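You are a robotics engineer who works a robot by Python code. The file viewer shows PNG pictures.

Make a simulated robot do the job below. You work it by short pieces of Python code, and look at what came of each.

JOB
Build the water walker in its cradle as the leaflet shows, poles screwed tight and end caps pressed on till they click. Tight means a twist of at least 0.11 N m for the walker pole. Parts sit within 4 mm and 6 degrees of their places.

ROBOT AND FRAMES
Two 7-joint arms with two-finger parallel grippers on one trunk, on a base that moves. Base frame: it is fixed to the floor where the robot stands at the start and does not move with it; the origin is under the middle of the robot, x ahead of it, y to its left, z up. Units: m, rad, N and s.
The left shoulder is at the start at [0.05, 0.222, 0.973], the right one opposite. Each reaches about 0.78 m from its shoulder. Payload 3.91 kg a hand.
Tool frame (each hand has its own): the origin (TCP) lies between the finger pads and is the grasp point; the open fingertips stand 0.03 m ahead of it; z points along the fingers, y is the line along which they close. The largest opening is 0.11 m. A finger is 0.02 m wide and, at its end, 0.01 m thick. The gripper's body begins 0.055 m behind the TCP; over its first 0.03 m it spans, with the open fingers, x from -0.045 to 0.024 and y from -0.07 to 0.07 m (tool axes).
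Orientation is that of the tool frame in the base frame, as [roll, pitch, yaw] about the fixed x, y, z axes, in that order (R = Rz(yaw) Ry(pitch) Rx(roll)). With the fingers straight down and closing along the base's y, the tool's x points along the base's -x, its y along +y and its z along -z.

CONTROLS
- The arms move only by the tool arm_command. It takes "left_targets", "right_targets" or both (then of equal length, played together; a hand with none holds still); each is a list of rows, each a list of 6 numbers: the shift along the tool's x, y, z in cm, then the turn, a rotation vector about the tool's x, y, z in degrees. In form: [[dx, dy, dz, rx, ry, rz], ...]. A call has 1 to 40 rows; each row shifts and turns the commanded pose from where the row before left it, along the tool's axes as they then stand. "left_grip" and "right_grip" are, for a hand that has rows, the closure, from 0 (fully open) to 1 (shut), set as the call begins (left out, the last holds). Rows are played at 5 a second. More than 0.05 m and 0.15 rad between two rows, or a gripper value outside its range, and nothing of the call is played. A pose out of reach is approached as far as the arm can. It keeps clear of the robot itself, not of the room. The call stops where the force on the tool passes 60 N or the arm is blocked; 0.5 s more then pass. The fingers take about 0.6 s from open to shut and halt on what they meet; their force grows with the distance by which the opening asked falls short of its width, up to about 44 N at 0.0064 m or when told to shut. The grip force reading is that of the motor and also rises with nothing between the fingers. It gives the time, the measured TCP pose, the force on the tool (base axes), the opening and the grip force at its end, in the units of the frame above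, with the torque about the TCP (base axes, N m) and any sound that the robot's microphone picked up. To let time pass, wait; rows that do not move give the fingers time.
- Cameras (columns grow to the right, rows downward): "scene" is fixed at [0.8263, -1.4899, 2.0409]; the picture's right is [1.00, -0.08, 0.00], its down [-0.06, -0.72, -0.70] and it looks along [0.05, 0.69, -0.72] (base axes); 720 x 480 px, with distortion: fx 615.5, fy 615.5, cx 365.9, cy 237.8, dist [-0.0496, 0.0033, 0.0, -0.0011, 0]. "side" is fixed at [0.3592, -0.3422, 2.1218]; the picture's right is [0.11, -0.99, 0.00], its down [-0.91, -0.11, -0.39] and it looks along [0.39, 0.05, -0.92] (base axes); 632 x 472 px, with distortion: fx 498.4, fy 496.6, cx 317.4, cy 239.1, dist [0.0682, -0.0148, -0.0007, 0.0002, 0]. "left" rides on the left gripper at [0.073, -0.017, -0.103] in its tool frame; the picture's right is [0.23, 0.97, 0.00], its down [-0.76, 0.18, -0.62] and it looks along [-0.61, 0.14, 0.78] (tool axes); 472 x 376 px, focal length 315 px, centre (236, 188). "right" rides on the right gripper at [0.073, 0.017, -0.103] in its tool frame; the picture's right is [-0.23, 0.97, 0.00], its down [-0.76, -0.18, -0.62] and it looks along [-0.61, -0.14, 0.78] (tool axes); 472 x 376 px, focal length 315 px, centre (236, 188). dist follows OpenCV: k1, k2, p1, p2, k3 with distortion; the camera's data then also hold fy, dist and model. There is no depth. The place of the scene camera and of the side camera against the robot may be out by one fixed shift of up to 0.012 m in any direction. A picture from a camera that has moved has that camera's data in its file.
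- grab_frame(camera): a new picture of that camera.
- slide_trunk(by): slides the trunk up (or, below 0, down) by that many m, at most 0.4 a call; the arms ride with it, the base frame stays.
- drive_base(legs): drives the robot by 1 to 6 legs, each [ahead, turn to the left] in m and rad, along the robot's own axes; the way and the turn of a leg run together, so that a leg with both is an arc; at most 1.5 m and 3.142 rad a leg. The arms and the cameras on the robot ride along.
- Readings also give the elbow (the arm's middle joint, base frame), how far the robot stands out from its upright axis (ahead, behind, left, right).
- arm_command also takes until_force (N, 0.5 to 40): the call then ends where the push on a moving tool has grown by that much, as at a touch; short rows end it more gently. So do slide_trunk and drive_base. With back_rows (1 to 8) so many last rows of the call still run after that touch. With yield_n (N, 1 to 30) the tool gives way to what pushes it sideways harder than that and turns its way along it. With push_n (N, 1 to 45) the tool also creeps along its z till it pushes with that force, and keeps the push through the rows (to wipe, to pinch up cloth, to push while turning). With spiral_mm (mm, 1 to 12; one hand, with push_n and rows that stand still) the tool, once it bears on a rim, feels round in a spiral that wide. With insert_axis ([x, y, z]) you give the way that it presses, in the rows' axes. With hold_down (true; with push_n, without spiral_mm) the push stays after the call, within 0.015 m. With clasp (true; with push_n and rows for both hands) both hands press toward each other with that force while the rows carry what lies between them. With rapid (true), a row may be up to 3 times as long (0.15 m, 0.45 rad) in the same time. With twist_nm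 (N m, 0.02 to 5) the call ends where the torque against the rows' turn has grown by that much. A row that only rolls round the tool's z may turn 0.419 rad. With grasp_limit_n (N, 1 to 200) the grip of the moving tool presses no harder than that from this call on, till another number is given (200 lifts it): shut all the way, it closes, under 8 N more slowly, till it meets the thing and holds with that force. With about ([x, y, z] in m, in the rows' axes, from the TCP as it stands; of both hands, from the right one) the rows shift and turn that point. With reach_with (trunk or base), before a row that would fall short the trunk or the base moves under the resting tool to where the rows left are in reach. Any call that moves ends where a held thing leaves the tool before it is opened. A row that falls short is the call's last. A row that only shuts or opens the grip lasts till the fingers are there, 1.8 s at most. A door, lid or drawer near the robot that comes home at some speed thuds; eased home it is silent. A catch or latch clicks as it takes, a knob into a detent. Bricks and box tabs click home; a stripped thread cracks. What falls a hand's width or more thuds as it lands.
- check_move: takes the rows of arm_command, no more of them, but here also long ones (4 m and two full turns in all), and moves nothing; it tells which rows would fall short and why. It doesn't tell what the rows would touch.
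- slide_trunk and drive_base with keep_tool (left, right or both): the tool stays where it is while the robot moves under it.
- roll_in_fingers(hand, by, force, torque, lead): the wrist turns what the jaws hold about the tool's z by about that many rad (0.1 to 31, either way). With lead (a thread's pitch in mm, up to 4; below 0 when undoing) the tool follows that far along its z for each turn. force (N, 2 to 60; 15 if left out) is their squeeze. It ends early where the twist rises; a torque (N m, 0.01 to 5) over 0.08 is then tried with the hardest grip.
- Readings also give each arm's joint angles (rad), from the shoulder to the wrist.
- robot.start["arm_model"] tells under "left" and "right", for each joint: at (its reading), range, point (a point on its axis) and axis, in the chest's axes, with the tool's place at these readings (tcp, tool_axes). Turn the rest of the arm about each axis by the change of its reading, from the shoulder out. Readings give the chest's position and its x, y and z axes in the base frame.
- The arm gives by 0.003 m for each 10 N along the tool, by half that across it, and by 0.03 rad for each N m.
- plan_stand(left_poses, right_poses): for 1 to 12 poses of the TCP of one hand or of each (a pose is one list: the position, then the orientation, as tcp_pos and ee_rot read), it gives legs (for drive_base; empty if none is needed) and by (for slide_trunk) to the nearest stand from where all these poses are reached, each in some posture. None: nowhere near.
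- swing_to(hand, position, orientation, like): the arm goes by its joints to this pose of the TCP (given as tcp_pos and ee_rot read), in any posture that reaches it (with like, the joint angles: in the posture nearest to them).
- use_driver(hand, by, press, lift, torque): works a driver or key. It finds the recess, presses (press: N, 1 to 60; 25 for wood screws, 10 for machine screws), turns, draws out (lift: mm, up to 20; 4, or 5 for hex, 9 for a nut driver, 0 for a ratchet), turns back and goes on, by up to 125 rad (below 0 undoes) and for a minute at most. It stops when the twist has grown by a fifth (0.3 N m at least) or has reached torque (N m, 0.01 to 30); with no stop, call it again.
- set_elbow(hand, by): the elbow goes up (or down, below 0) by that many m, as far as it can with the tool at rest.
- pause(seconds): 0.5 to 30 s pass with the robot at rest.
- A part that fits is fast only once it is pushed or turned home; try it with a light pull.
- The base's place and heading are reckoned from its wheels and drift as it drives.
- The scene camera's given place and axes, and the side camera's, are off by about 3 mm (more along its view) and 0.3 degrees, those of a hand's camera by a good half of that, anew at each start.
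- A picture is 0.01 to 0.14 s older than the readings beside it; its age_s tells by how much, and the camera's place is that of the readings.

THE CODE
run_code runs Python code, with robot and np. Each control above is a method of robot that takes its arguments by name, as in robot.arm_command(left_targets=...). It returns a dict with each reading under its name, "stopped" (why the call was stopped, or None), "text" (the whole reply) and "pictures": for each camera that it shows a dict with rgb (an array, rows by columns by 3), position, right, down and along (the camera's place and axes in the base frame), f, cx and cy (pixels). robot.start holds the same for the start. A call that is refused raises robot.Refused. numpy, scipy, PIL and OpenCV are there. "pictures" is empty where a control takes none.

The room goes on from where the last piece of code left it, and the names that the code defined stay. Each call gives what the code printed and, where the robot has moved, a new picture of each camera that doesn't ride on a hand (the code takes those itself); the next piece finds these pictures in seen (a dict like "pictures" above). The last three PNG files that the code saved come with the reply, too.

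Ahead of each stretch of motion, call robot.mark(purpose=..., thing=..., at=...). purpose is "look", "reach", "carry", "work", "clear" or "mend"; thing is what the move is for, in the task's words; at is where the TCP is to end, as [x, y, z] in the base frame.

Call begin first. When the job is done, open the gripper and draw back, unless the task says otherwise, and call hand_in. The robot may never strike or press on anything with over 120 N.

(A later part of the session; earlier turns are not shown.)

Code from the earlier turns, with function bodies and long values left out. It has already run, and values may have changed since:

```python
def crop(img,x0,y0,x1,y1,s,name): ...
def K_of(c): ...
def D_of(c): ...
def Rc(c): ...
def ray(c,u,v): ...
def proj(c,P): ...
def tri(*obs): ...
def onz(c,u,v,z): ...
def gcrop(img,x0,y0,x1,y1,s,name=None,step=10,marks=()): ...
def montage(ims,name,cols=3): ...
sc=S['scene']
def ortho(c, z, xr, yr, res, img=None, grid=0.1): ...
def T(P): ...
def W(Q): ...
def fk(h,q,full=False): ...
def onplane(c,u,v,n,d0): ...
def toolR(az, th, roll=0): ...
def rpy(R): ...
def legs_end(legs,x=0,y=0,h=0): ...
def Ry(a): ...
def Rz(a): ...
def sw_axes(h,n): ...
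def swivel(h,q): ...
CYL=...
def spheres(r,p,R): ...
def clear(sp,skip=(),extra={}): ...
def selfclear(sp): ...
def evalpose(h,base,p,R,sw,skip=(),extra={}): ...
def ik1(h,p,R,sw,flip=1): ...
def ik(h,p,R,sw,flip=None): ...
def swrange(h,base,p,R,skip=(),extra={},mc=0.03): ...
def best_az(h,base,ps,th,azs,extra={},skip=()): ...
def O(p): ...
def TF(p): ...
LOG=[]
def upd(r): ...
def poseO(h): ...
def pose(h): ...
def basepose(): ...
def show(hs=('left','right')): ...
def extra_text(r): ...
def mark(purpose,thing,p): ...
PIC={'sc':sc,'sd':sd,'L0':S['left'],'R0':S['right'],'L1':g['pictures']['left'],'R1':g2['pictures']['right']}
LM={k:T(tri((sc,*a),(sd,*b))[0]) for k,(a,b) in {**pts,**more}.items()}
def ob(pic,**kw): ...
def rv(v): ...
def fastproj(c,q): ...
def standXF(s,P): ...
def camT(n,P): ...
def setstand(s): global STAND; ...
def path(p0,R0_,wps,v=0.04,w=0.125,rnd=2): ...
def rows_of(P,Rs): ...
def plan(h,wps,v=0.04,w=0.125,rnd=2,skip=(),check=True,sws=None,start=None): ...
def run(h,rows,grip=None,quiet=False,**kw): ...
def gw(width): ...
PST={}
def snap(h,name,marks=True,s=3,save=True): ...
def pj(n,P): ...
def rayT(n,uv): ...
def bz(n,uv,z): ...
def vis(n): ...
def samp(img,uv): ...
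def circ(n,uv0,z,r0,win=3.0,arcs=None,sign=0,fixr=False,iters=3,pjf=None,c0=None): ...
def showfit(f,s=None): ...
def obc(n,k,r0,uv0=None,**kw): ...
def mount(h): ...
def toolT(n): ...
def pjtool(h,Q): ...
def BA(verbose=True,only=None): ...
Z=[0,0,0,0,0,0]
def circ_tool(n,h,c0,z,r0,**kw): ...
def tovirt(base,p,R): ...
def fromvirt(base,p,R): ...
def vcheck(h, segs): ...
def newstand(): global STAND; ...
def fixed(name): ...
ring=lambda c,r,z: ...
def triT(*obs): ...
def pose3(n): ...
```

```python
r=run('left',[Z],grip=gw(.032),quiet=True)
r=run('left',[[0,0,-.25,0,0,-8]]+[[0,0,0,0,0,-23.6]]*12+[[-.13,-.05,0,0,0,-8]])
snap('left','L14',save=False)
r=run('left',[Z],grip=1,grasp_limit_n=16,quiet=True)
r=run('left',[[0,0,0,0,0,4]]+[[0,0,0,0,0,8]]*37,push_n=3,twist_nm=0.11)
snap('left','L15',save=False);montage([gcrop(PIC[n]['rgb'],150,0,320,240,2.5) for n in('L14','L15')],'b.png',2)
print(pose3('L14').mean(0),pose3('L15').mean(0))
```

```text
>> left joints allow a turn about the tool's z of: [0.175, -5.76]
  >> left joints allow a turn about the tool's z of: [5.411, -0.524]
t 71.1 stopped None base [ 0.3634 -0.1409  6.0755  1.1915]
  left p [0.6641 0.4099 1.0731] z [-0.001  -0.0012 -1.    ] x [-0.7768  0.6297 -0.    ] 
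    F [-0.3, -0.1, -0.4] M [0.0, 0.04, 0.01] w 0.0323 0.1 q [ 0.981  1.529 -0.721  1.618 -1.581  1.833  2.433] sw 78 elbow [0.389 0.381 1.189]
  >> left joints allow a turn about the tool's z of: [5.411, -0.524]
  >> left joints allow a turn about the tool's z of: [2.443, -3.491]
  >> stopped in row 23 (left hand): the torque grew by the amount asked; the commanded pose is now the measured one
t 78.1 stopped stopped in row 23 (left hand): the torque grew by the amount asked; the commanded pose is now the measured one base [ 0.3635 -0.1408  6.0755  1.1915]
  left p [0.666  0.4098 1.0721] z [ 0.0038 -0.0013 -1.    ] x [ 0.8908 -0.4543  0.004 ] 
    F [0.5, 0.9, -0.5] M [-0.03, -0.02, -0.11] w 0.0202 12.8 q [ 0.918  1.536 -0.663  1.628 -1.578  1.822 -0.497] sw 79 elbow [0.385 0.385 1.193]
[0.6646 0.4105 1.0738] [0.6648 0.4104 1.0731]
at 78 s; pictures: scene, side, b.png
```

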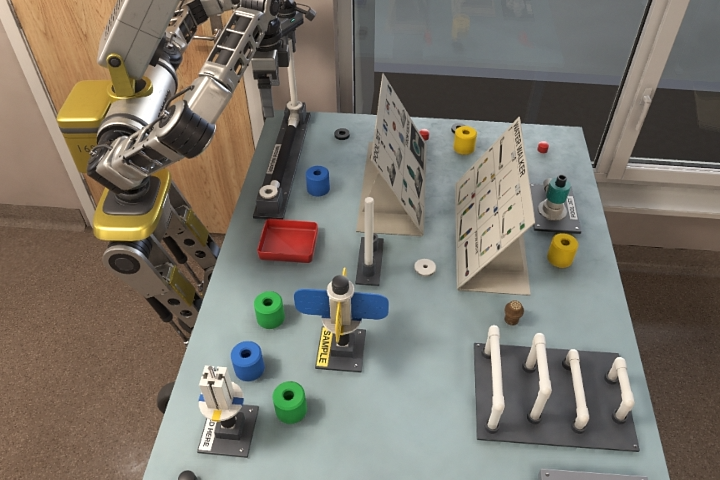

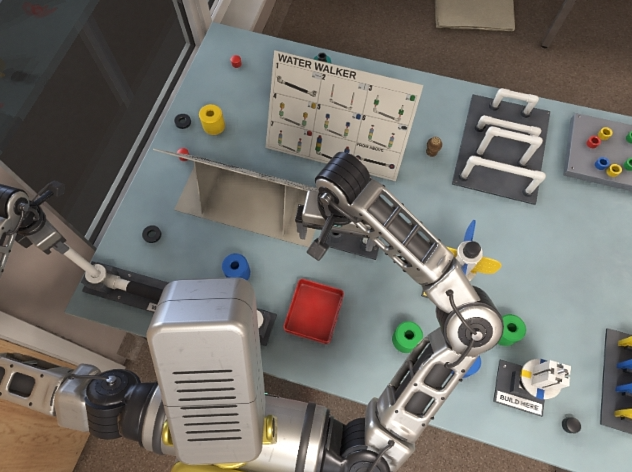

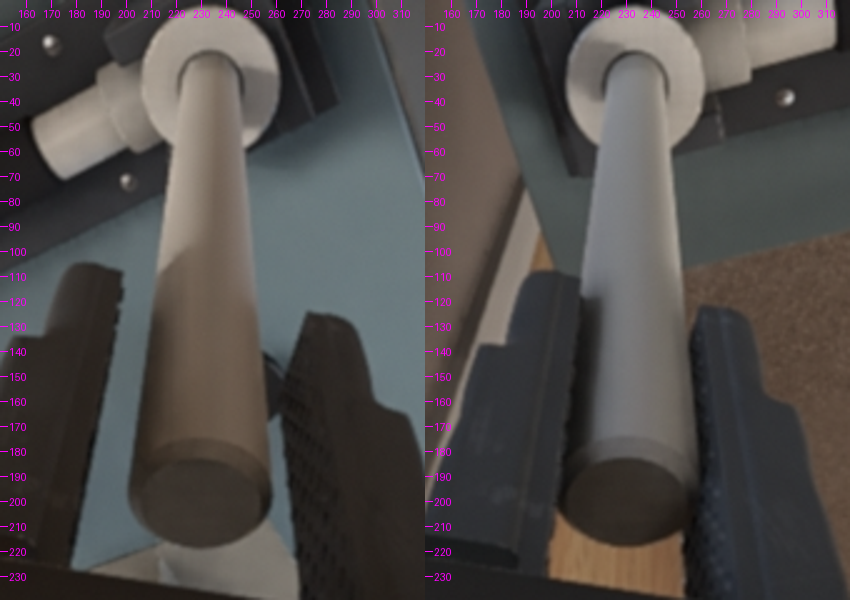

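```python
r=run('left',[[0,0,0,0,0,1]]*3+[Z]*3,grip=1,grasp_limit_n=18);print(r['text'])
```

```text
>> left joints allow a turn about the tool's z of: [2.443, -3.491]
t 79.8 stopped None base [ 0.3636 -0.1406  6.0755  1.1915]
  left p [0.6664 0.4099 1.0723] z [ 0.0044  0.0016 -1.    ] x [ 0.87   -0.4931  0.003 ] 
    F [-0.1, -1.5, 0.4] M [0.01, -0.03, 0.1] w 0.0201 16.9 q [ 0.918  1.534 -0.661  1.625 -1.578  1.824 -0.541] sw 79 elbow [0.385 0.381 1.19 ]
t: 79.8
left_tcp_pos: [0.7232, 0.2768, 1.0724]
left_ee_rot: [-3.138, -0.003, -0.695]
left_contact_force: [-0.1, -1.5, 0.4]
left_mean force: [-0.01, -0.53, -0.1]
left_moment: [0.01, -0.03, 0.1]
left_grip_width: 0.0201
left_grasp_force: 16.9
left_joint angles: [0.918, 1.534, -0.661, 1.625, -1.578, 1.824, -0.541]
left_elbow: [0.4414, 0.2982, 1.1902]
right_tcp_pos: [0.7072, -0.3489, 1.3137]
right_ee_rot: [3.142, 0.001, 3.067]
right_contact_force: [0.6, -0.4, 0.0]
right_mean force: [0.04, 0.04, 0.07]
right_moment: [0.01, -0.03, -0.03]
right_grip_width: 0.11
right_grasp_force: 0.0
right_joint angles: [2.26, 0.44, -1.489, 1.393, -0.972, 2.014, -2.021]
right_elbow: [0.5686, -0.5617, 1.3706]
left joints allow a turn about the tool's z of: [2.443, -3.491]
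trunk travel left (down, up): [-0.434, 0.049]
robot x, y, heading: [0.3244, -0.2127, -0.077]
stands out: [0.453, 0.293, 0.577, 0.395]
chest position: [0.327, -0.2109, 1.1916]
chest axes: [[0.9973, -0.0733, -0.0001], [0.0733, 0.9973, -0.0001], [0.0002, 0.0001, 1.0]]
at 80 s; pictures: scene, side
```

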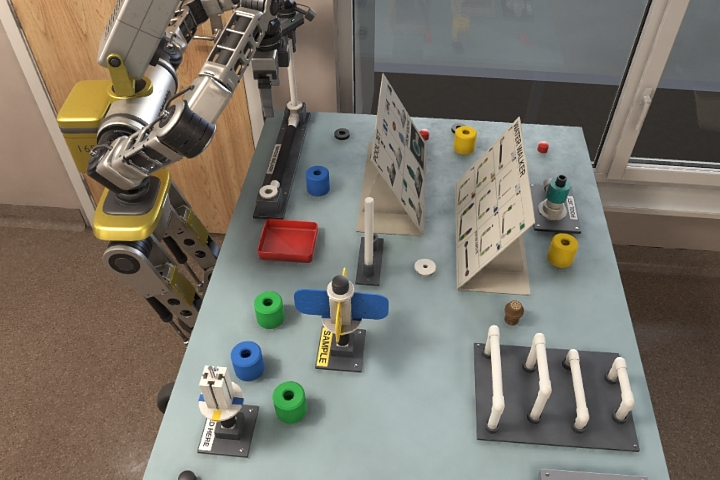

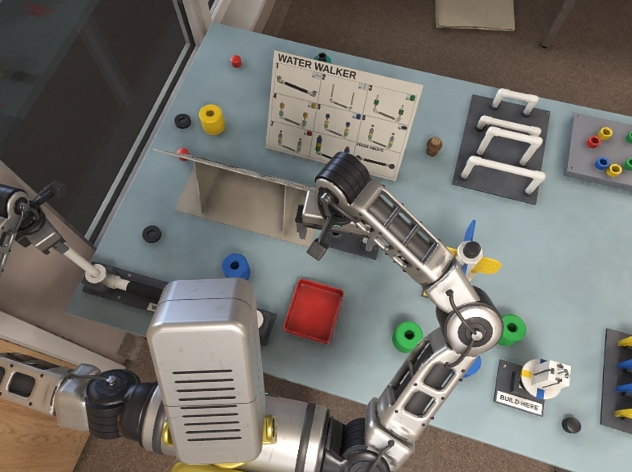

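```python
def tighten(h,target=0.175,step=4,nmax=10):
    ms=[]
    for i in range(nmax):
        r=upd(robot.arm_command(**{h+'_targets':[[0,0,0,0,0,step/2]]*2}));m=r[h+'_moment'][2];ms.append(m)
        print(i,r[h+'_moment'],r[h+'_contact_force'],r[h+'_joint angles'][6],r['stopped'],[l for l in r['text'].split('\n') if 'sound' in l or 'heard' in l])
        if m>=target+.025 or (len(ms)>1 and np.mean(ms[-2:])>=target): break
tighten('left',nmax=8)
```

```text
0 [0.0, 0.02, 0.14] [-1.0, -0.4, 0.4] -0.607 None []
1 [0.01, -0.06, 0.13] [-0.6, -0.9, 0.3] -0.681 None []
2 [0.08, 0.03, 0.15] [1.3, 1.7, 2.4] -0.752 None []
3 [0.03, 0.02, 0.19] [-0.6, 0.9, 3.6] -0.82 None []
4 [-0.01, -0.04, 0.22] [0.2, 0.3, 0.2] -0.887 None []
at 84 s; pictures: scene, side
```

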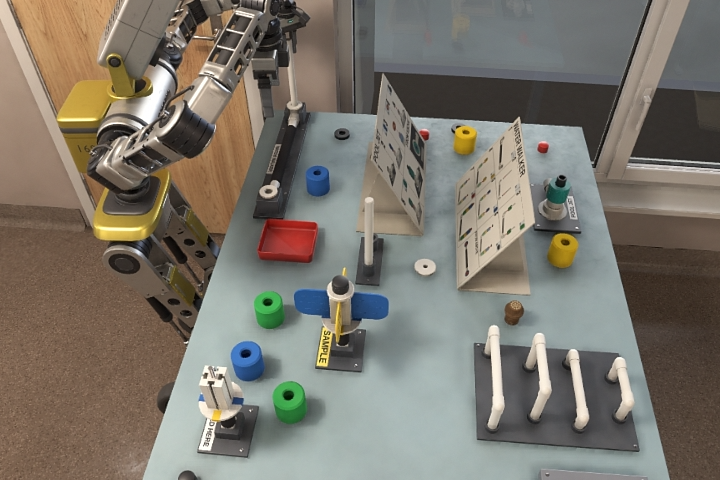

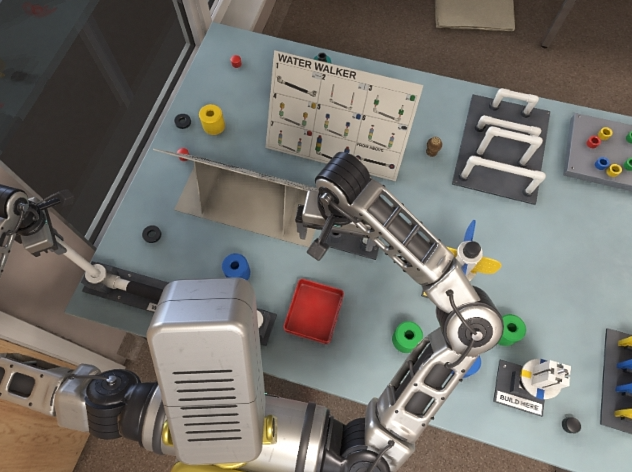

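```python
LM['PL']=np.array([.6648,.4108,1.088]);CYL['PL']=(.6648,.4108,.011,1.09)
def fgrasp(c,az,th=30,hgt=.042,ahead=.010,ztop=None):
    R=toolR(az,th);return np.array([c[0],c[1],(c[2] if ztop is None else ztop)-.065+hgt])-ahead*R[:,2],R
g1,Rg1=fgrasp(LM['green1'],-72)
pre1=g1-.075*Rz(np.radians(-72))[:,0]+[0,0,.035]
p,R=pose('left')
wl=[(p+[0,0,.06],R),(p+[.06,-.06,.07],toolR(-40,85)),([.84,.03,1.04],toolR(-45,55)),([.76,-.22,.92],toolR(-65,35)),(pre1,Rg1)]
rowsL=plan('left',wl+[(g1,Rg1)],sws=[40,60,80,100],skip=['PL'])
rowsL=plan('left',wl,check=False)
p2=LM['pole2']
rowsR=plan('right',[([.90,-.24,1.24],toolR(150,90)),([p2[0],p2[1],1.125],toolR(115,90))],sws=[100,115])
print(len(rowsL),len(rowsR))
```

```text
sw 40 arm 0.053 cradle @26 | grip 0.024 green1 @28 | self -0.032 mg -0.36 @3 Dmax 0.531 qend [ 0.65 -0.3  -1.39  1.01 -2.37  0.42 -0.2 ] unreach []
  sw 60 arm 0.070 cradle @26 | grip 0.024 green1 @28 | self -0.016 mg -0.12 @3 Dmax 0.531 qend [ 0.83 -0.29 -1.64  1.01 -2.41  0.3   0.16] unreach []
  sw 80 arm 0.090 cradle @25 | grip 0.024 green1 @28 | self -0.005 mg 0.08 @28 Dmax 0.531 qend [ 1.   -0.32 -1.9   1.01 -2.67  0.2   0.74] unreach []
  sw 100 arm 0.094 table @28 | grip 0.024 green1 @28 | self 0.001 mg 0.01 @28 Dmax 0.531 qend [ 1.16 -0.39 -2.15  1.01 -0.18 -0.17 -1.43] unreach []
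  n 28 check: every row is in reach
  sw 100 arm 0.212 pole2 @12 | grip 0.128 pole2 @12 | self 0.047 mg 0.01 @0 Dmax 0.565 qend [ 1.84  0.25 -1.73  0.68 -1.33  1.72 -1.47] unreach []
  sw 115 arm 0.216 pole2 @12 | grip 0.128 pole2 @12 | self 0.047 mg 0.14 @0 Dmax 0.565 qend [ 1.93  0.23 -2.    0.68 -1.09  1.64 -1.51] unreach []
  n 12 check: every row is in reach
26 12
at 84 s; pictures: scene, side
```

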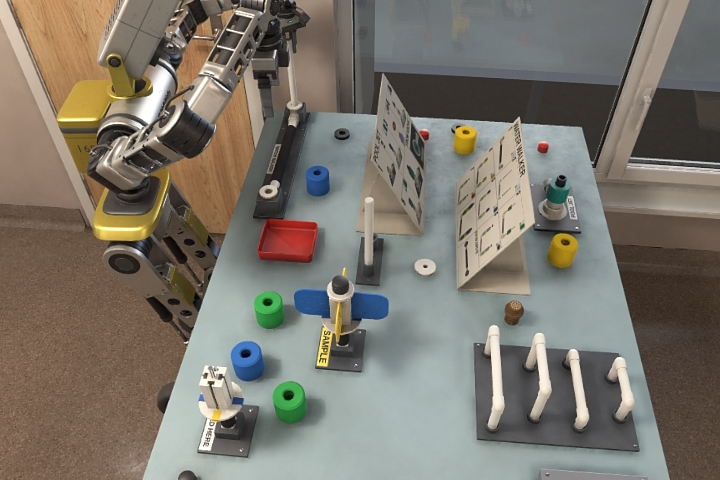

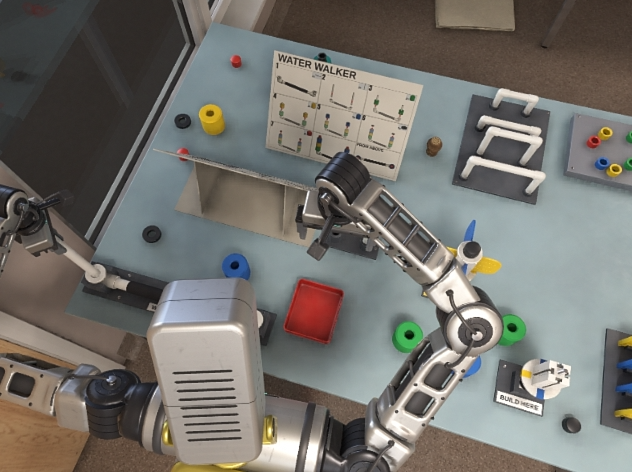

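```python
g1,Rg1=fgrasp(LM['green1'],-85)
pre1=g1-.075*Rz(np.radians(-85))[:,0]+[0,0,.035]
wl=[(p+[0,0,.065],R),(p+[.06,-.06,.07],toolR(-45,85)),([.84,.03,1.04],toolR(-55,55)),([.76,-.22,.92],toolR(-78,35)),(pre1,Rg1)]
plan('left',wl+[(g1,Rg1)],sws=[60,80,100]);rowsL=plan('left',wl,check=False)
def both(rl,rr,gl=None,gr=None,check=True,**kw):
    n=max(len(rl),len(rr));a=dict(left_targets=rl+[Z]*(n-len(rl)),right_targets=rr+[Z]*(n-len(rr)))
    t=robot.check_move(**a)['text'];print('both:',t)
    if 'every row' not in t: raise RuntimeError('not in reach')
    if gl is not None:a['left_grip']=gl
    if gr is not None:a['right_grip']=gr
    r=upd(robot.arm_command(**a,**kw));extra_text(r);show();return r
print(robot.check_move(left_targets=rowsL,right_targets=rowsR+[Z]*(len(rowsL)-len(rowsR)))['text'])
```

```text
sw 60 arm 0.073 cradle @26 | grip 0.024 green1 @28 | self -0.016 mg -0.12 @3 Dmax 0.549 qend [ 0.85 -0.32 -1.58  0.86 -1.46  0.39 -0.91] unreach []
  sw 80 arm 0.071 PL @16 | grip 0.024 green1 @28 | self -0.006 mg 0.06 @28 Dmax 0.549 qend [ 1.   -0.34 -1.85  0.86 -0.99  0.25 -1.06] unreach []
  sw 100 arm 0.094 table @28 | grip 0.024 green1 @28 | self -0.000 mg 0.00 @28 Dmax 0.549 qend [ 1.14 -0.4  -2.12  0.86 -0.09  0.17 -1.67] unreach []
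  n 28 check: every row is in reach
every row is in reach
at 84 s; pictures: scene, side
```

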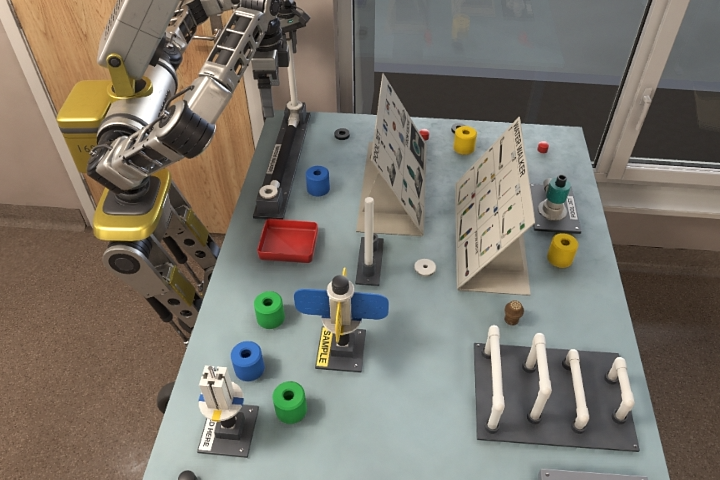

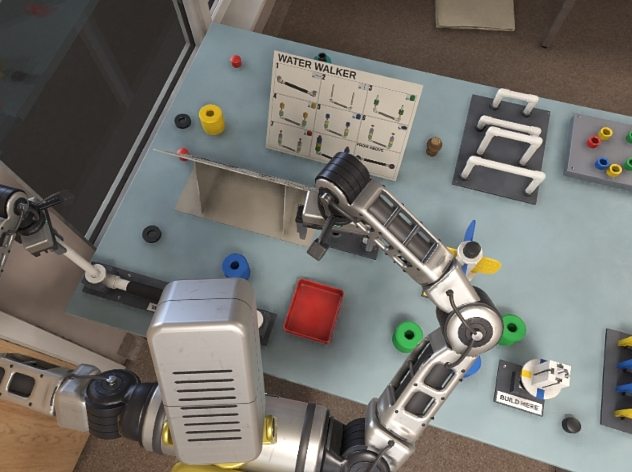

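```python
mark('clear','walker pole',p+[0,0,.065])
r=run('left',[Z],grip=gw(.04),quiet=True)
mark('reach','green float',g1)
r=both(rowsL,rowsR,gw(.098),gw(.05))
snap('left','L16',s=2.5);snap('right','R3',s=2.5);print(vis('L16'),vis('R3'))
```

```text
>> left joints allow a turn about the tool's z of: [2.094, -3.84]
both: every row is in reach
  >> left joints allow a turn about the tool's z of: [2.618, -2.618]
  >> right joints allow a turn about the tool's z of: [4.538, -1.396]
t 90.2 stopped None base [ 0.3634 -0.1409  6.0755  1.1914]
  left p [ 0.7322 -0.3412  0.8622] z [ 0.0714 -0.861  -0.5036] x [ 0.0449 -0.5016  0.8639] 
    F [-0.7, -0.1, -0.1] M [-0.03, 0.01, -0.02] w 0.0977 0.0 q [ 0.792 -0.003 -1.424  1.356 -1.892  0.548 -0.545] sw 54 elbow [0.606 0.086 0.987]
  right p [ 0.9781 -0.2521  1.1234] z [ 0.0016 -0.0025 -1.    ] x [-0.4211  0.907  -0.003 ] 
    F [-0.5, -0.6, -0.4] M [-0.02, 0.01, -0.01] w 0.0495 0.0 q [ 1.934  0.23  -2.007  0.698 -1.084  1.63  -1.494] sw 115 elbow [ 0.719 -0.375  1.291]
{'green1': array([229.4,  40.8]), 'sampNL': array([34.6, 34.7])} {'pole2': array([236.4,  95.6]), 'blue2': array([ 41.2, 202.3]), 'green1': array([ 38. , 121.1]), 'green2': array([116.7, 249.7]), 'white': array([359.9,  10.2]), 'WWbotR': array([394. ,  76.6]), 'sampNL': array([149.3, 127.6]), 'sampFL': array([218.4, 140. ])}
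at 91 s; pictures: scene, side, L16.png, R3.png
```

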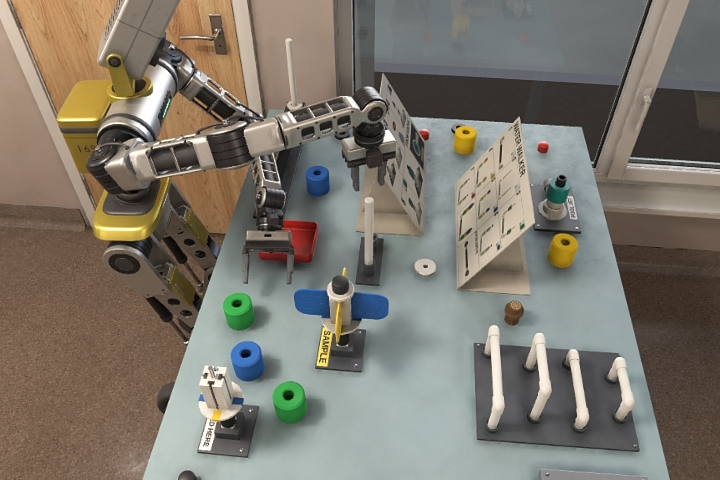

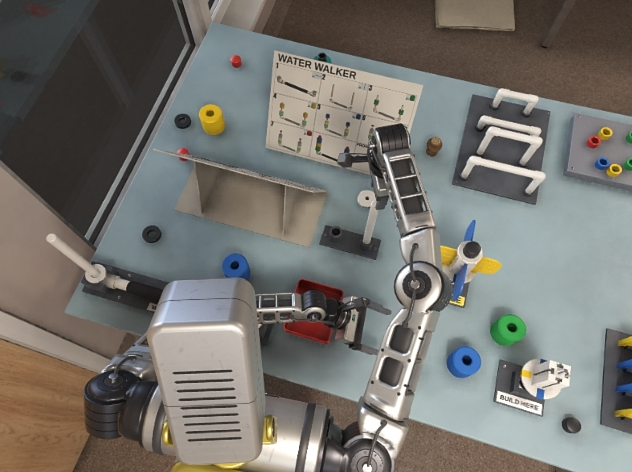

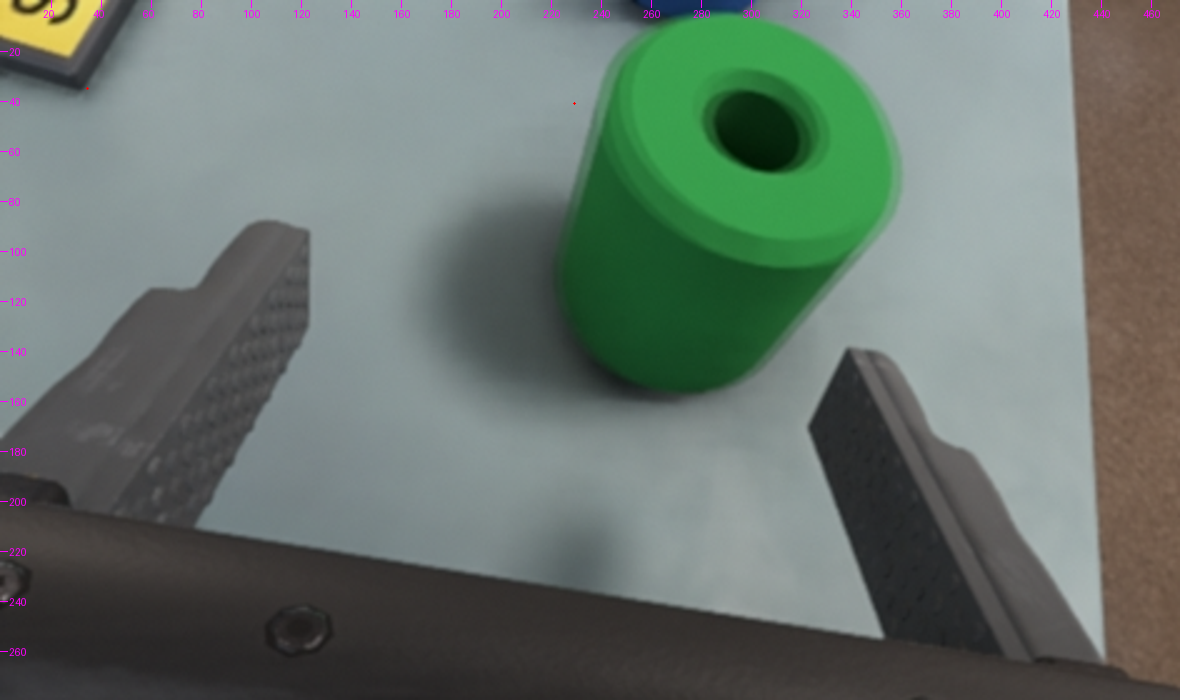

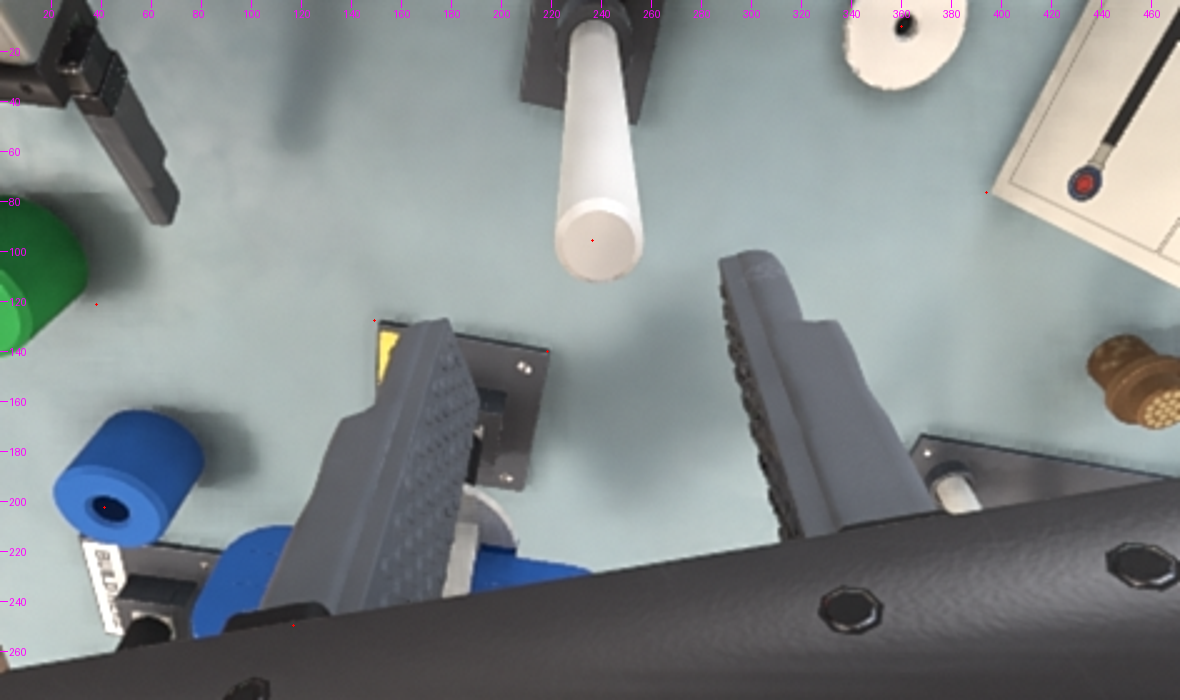

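```python
snap('left','L17',s=2.5)
a=fixed('scene');PIC['sc2']=dict(sc,rgb=a)
gcrop(a,205,270,300,350,6,'a.png')
```

```text
at 91 s; pictures: L17.png, a.png
```

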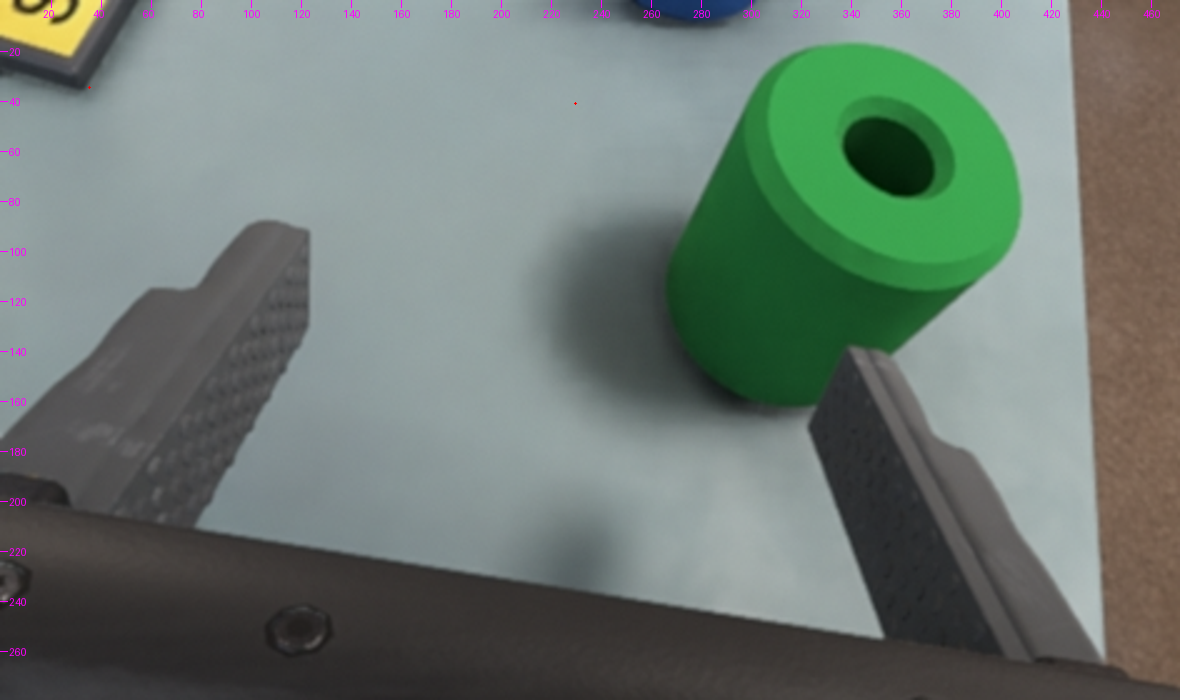

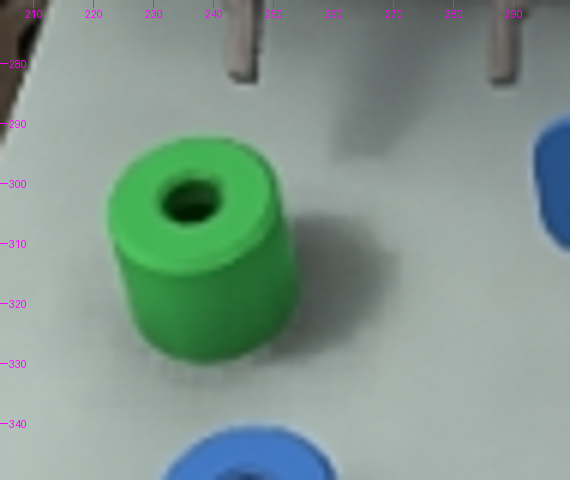

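```python
ZF=LM['blue1'][2]
f=circ('L17',(358,57),ZF,.0155,arcs=[(160,380)],win=3);print(f['c'],f['r'],f['rms'])
f2=circ('L17',None,ZF,.029,c0=f['c'][:2],arcs=[(-20,130)],win=3);print(f2['c'],f2['r'],f2['rms'])
print(bz('sc',(236.4,302.7),ZF),triT(('sc',(236.4,302.7)),('L17',f['uv'])))
montage([showfit(f),showfit(f2)],'a.png',2)
LM['green1b']=f['c'];CYL['green1']=(*f['c'][:2],.034,ZF)
g1,Rg1=fgrasp(f['c'],-100)
rows=plan('left',[(g1-.06*Rz(np.radians(-100))[:,0]+[0,0,.015],Rg1),(g1,Rg1)],v=.025,w=.1,sws=[45,55,70])
```

```text
[ 0.6706 -0.4416  0.8463] 0.01523388534350346 0.07277461044894604
[ 0.6711 -0.4404  0.8463] 0.030886883881457914 0.03399967380732532
[ 0.6709 -0.4338  0.8463] [ 0.6725 -0.4369  0.8503]
  sw 45 arm 0.057 cradle @4 | grip 0.024 green1 @8 | self -0.030 mg 0.05 @8 Dmax 0.544 qend [ 0.71 -0.35 -1.44  0.91 -1.57  0.64 -1.1 ] unreach []
  sw 55 arm 0.065 cradle @4 | grip 0.024 green1 @8 | self -0.023 mg 0.06 @8 Dmax 0.544 qend [ 0.79 -0.35 -1.57  0.91 -1.4   0.56 -1.11] unreach []
  sw 70 arm 0.077 cradle @3 | grip 0.024 green1 @8 | self -0.014 mg 0.04 @8 Dmax 0.544 qend [ 0.91 -0.36 -1.77  0.91 -1.1   0.45 -1.18] unreach []
  n 8 check: every row is in reach
at 91 s; pictures: scene, side, a.png
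```

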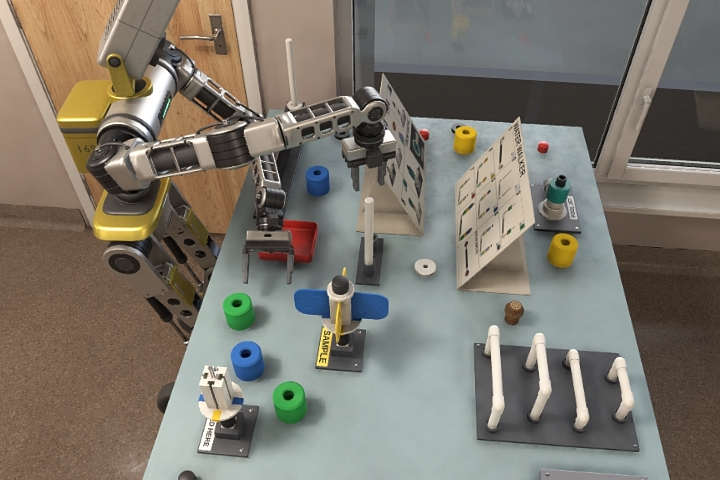

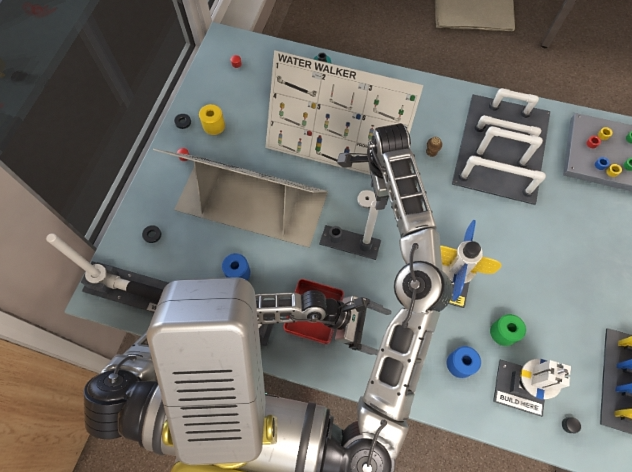

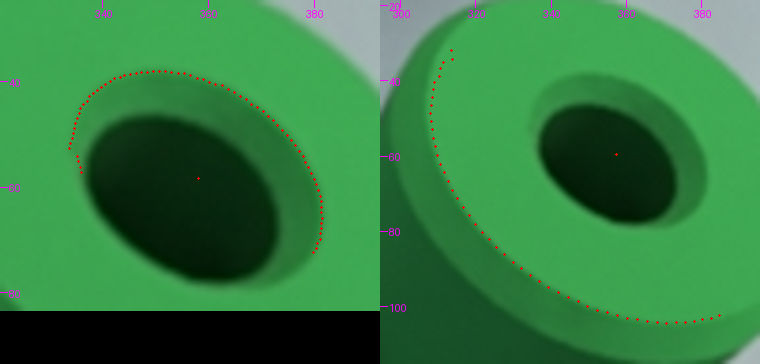

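```python
ZF=0.850
def fgrasp(c,az,th=30,below=.027,ahead=.010,ztop=ZF):
    R=toolR(az,th);return np.array([c[0],c[1],ztop-below])-ahead*R[:,2],R
g1,Rg1=fgrasp([.6725,-.437],-100)
mark('reach','green float',g1)
rows=plan('left',[(g1-.075*Rz(np.radians(-100))[:,0]+[0,0,.018],Rg1),(g1,Rg1)],v=.025,w=.1,check=False)
r=run('left',rows)
snap('left','L18',save=False)
def floatfit(n,c0,z,az):
    f=circ(n,None,z,.015,c0=c0,arcs=[(az-100,az+100)],win=6)
    f2=circ(n,None,z,.030,c0=f['c'][:2],arcs=[(az+100,az+260)],win=4)
    f3=circ(n,None,z-.003,.012,c0=f['c'][:2],arcs=[(az-110,az+110)],win=4,sign=1)
    for x in(f,f2,f3):print(n,x['c'],'r %.4f rms %.2f'%(x['r'],x['rms']))
    return f,f2,f3
fs=floatfit('L18',[.6725,-.437],ZF,-100)
gcrop(PIC['L18']['rgb'],0,0,472,280,2.5,'a.png',step=20,marks=np.vstack([f['E'] for f in fs]))
```

```text
>> left joints allow a turn about the tool's z of: [1.745, -4.189]
t 92.7 stopped None base [ 0.3635 -0.1408  6.0755  1.1914]
  left p [ 0.6733 -0.4285  0.8298] z [-0.1535 -0.8557 -0.4941] x [-0.0869 -0.4864  0.8694] 
    F [-0.2, -0.4, -0.4] M [-0.03, -0.01, 0.02] w 0.0977 0.0 q [ 0.714 -0.337 -1.438  0.922 -1.555  0.641 -1.112] sw 45 elbow [ 0.583 -0.012  0.987]
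L18 [ 0.6743 -0.4356  0.85  ] r 0.0149 rms 0.09
L18 [ 0.6743 -0.4356  0.85  ] r 0.0312 rms 0.08
L18 [ 0.6743 -0.4356  0.847 ] r 0.0117 rms 0.09
at 93 s; pictures: scene, side, a.png
```

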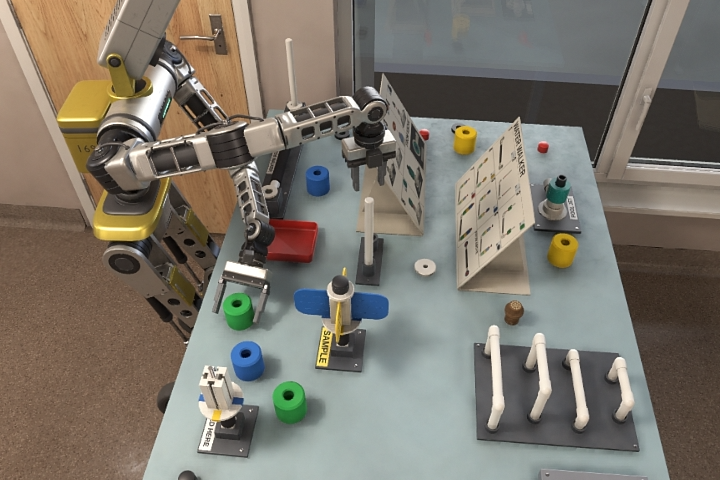

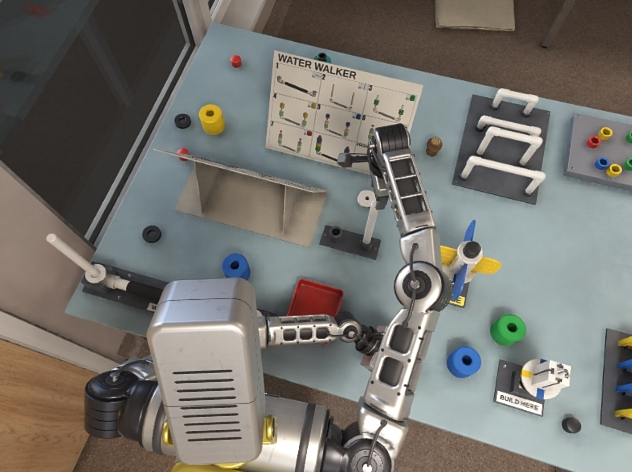

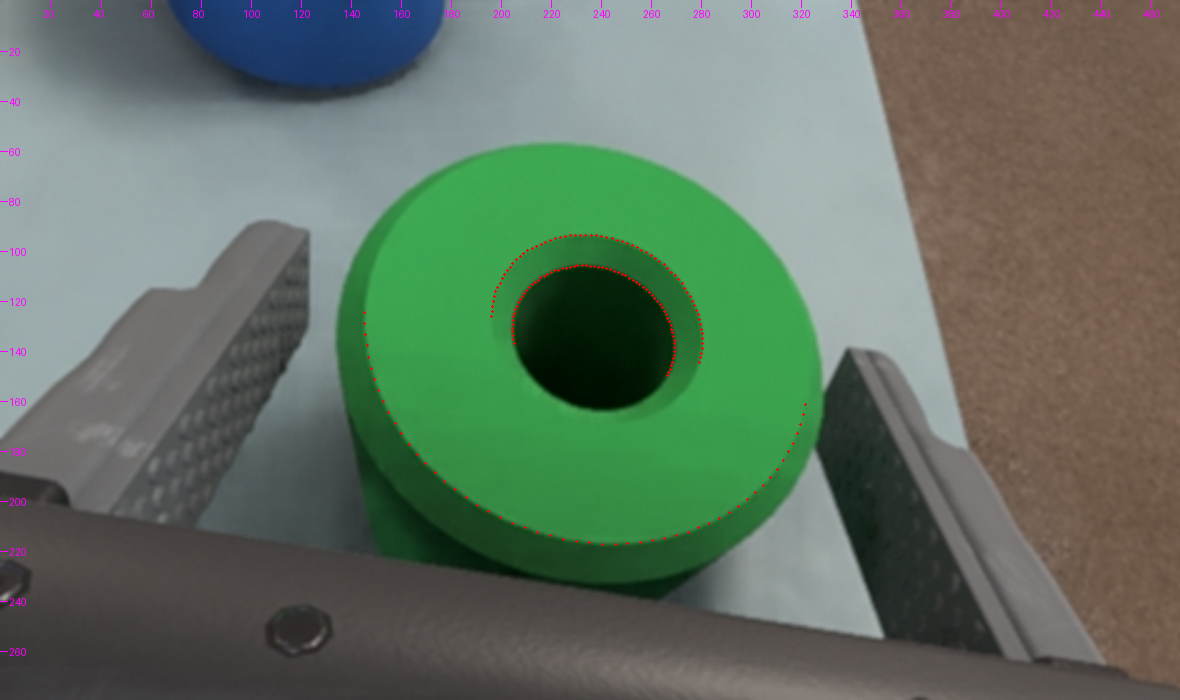

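```python
r=run('left',[Z]*2,grip=1,grasp_limit_n=14)
snap('left','L19',save=False)
fs=floatfit('L19',[.6743,-.4356],ZF,-100)
def inhand(n,c):
    p,R=toolT(n);return R.T@(np.array(c)-p),R.T@[0,0,1]
HL=inhand('L19',fs[0]['c']);print(HL)
CYL.pop('green1')
p,R=pose('left')
def onpole(H,c,az,ztop,th=30):
    R=toolR(az,th);a=R@H[1];k=np.cross(a,[0,0,1]);R=rv(k)@R
    return np.array([c[0],c[1],ztop])-R@H[0],R
top,Rt=onpole(HL,LM['PL'],45,1.09+.07+.015)
bot,_=onpole(HL,LM['PL'],45,.8507+.07)
wl=[(p+[.01,.02,.06],R),([.80,-.15,1.0],toolR(-55,30)),([.85,.13,1.12],toolR(-5,30)),([.76,.35,top[2]],toolR(32,30))]
plan('left',wl+[(top,Rt),(bot,Rt)],sws=[30,45,60,80]);rowsL=plan('left',wl,check=False)
```

```text
>> left joints allow a turn about the tool's z of: [1.745, -4.189]
t 95.2 stopped None base [ 0.3635 -0.1408  6.0755  1.1914]
  left p [ 0.6733 -0.4286  0.8295] z [-0.1544 -0.8556 -0.4941] x [-0.0874 -0.4863  0.8694] 
    F [-0.3, -0.6, 0.0] M [0.0, 0.02, 0.0] w 0.0687 12.6 q [ 0.714 -0.337 -1.44   0.922 -1.557  0.641 -1.112] sw 45 elbow [ 0.584 -0.013  0.984]
L19 [ 0.6724 -0.4352  0.85  ] r 0.0148 rms 0.06
L19 [ 0.6724 -0.4352  0.85  ] r 0.0312 rms 0.03
L19 [ 0.6724 -0.4352  0.847 ] r 0.0117 rms 0.01
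(array([ 0.0215,  0.0004, -0.0051]), array([ 0.8685, -0.    , -0.4958]))
  sw 30 arm 0.056 cradle @6 | grip 0.028 PL @31 | self -0.041 mg 0.04 @0 Dmax 0.541 qend [-0.37  0.26  0.57  2.11  0.05 -0.9  -2.72] unreach []
  sw 45 arm 0.068 cradle @6 | grip 0.028 PL @31 | self -0.029 mg 0.07 @0 Dmax 0.541 qend [-0.48  0.46  0.48  2.11 -0.01 -0.9  -2.43] unreach []
  sw 60 arm 0.081 cradle @0 | grip 0.028 PL @31 | self -0.018 mg 0.07 @0 Dmax 0.541 qend [-0.6   0.66  0.4   2.11 -0.07 -0.91 -2.14] unreach []
  sw 80 arm 0.069 PL @13 | grip 0.028 PL @31 | self -0.008 mg 0.04 @0 Dmax 0.541 qend [-0.75  0.94  0.33  2.11 -0.14 -0.94 -1.75] unreach []
  n 35 check: every row is in reach
at 95 s; pictures: scene, side
```

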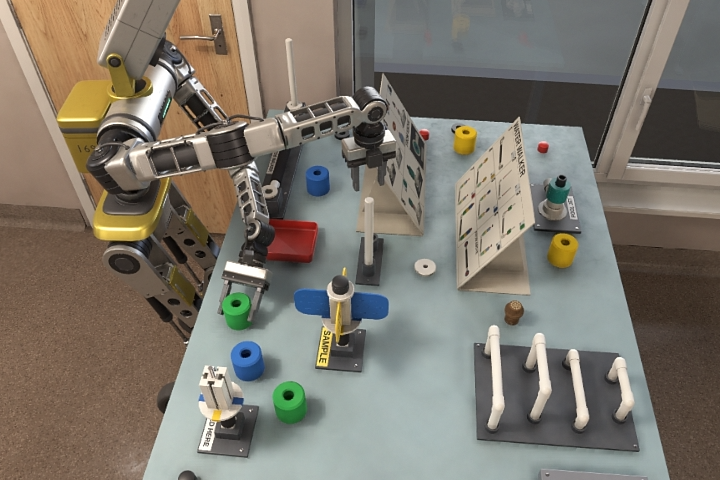

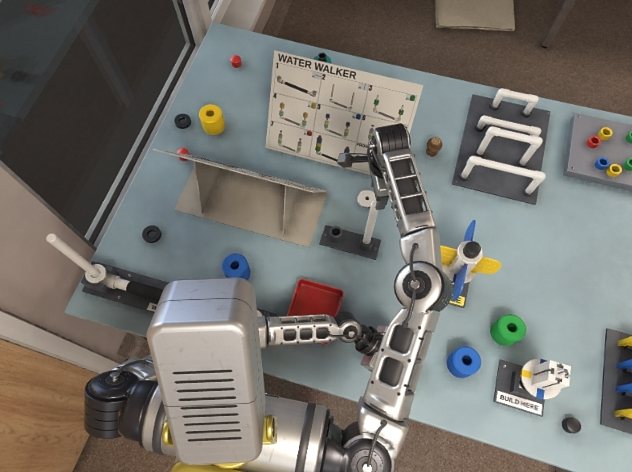

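```python
f=obc('R3','pole2',.0107,(239,96),sign=-1,arcs=[(205,385)]);obc('R3','blue2',.0115,(43.5,202.5),sign=1);ob('R3',white=(361.7,10),WWbotR=(395.5,76.5),sampNL=(150.5,127.5),sampFL=(219.5,139.7))
BA(['pole2','st2','camR'])
p2=LM['pole2'];pr,Rr=toolT('R3');print(Rr.T@(p2-pr))
rowsR=plan('right',[(p2+[0,0,.04],toolR(115,90)),(p2-[0,0,.010],toolR(115,90))],start=(pr,Rr),v=.012,check=False)
mark('carry','green float',wl[-1][0])
r=both(rowsL,[Z]*(len(rowsL)-len(rowsR))+rowsR)
snap('right','R4',save=False);snap('left','L20',s=2)
f=circ_tool('R4','right',[0,0],-.012,.0087,win=5)
gcrop(PIC['R4']['rgb'],0,0,472,280,2.5,'a.png',step=20,marks=list(f['E'])+list(pjtool('right',[[0,0,z] for z in(-.012,0,.03,.1,.2)])))
print(pose3('R4'))
```

```text
R3 pole2 c [ 0.9798 -0.2524  1.0497] r 0.0107 rms 0.29 [238.8811  94.3973]
R3 blue2 c [ 0.729  -0.576   0.8463] r 0.0112 rms 0.10 [ 43.8487 203.2159]
left fingers [[0.0, -0.1], [-0.1, -0.1], [0.2, -0.6], [-0.2, 0.2], [0.3, -0.2], [0.1, 0.1], [-0.1, 1.0]]
Ppole2 [ 0.9786 -0.2533  1.0491]
camR [-0.0004  0.0013 -0.0009  0.0015 -0.0024 -0.0009]
st2 [-0.0057 -0.0091 -0.0029]
[0.0006 0.0019 0.0753]
both: every row is in reach
  >> left joints allow a turn about the tool's z of: [5.061, -1.745]
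  >> right joints allow a turn about the tool's z of: [4.538, -1.571]
t 100.6 stopped None base [ 0.363  -0.1401  5.9592  1.1916]
  left p [0.7602 0.3483 1.1562] z [ 0.74    0.4546 -0.4958] x [0.4205 0.2627 0.8684] 
    F [0.0, 0.2, -0.9] M [-0.03, -0.02, 0.03] w 0.0687 12.8 q [ 0.663  1.688 -0.487  2.225 -2.344  1.168  1.218] sw 90 elbow [0.357 0.379 1.223]
  right p [ 0.9782 -0.2515  1.0391] z [-0.0006  0.0074 -1.    ] x [-0.4274  0.904   0.007 ] 
    F [-0.9, -0.3, 1.5] M [0.02, 0.03, 0.0] w 0.0495 0.1 q [ 1.808  0.276 -2.021  0.808 -1.133  1.461 -1.45 ] sw 115 elbow [ 0.725 -0.388  1.251]
R4 tool c [-0.0007 -0.0006 -0.012 ] r 0.0104 rms 0.20
[[ 0.9782 -0.2515  1.0391]
 [ 0.9787 -0.2514  1.0389]
 [ 0.9784 -0.2504  1.0385]]
at 101 s; pictures: scene, side, L20.png, a.png
```

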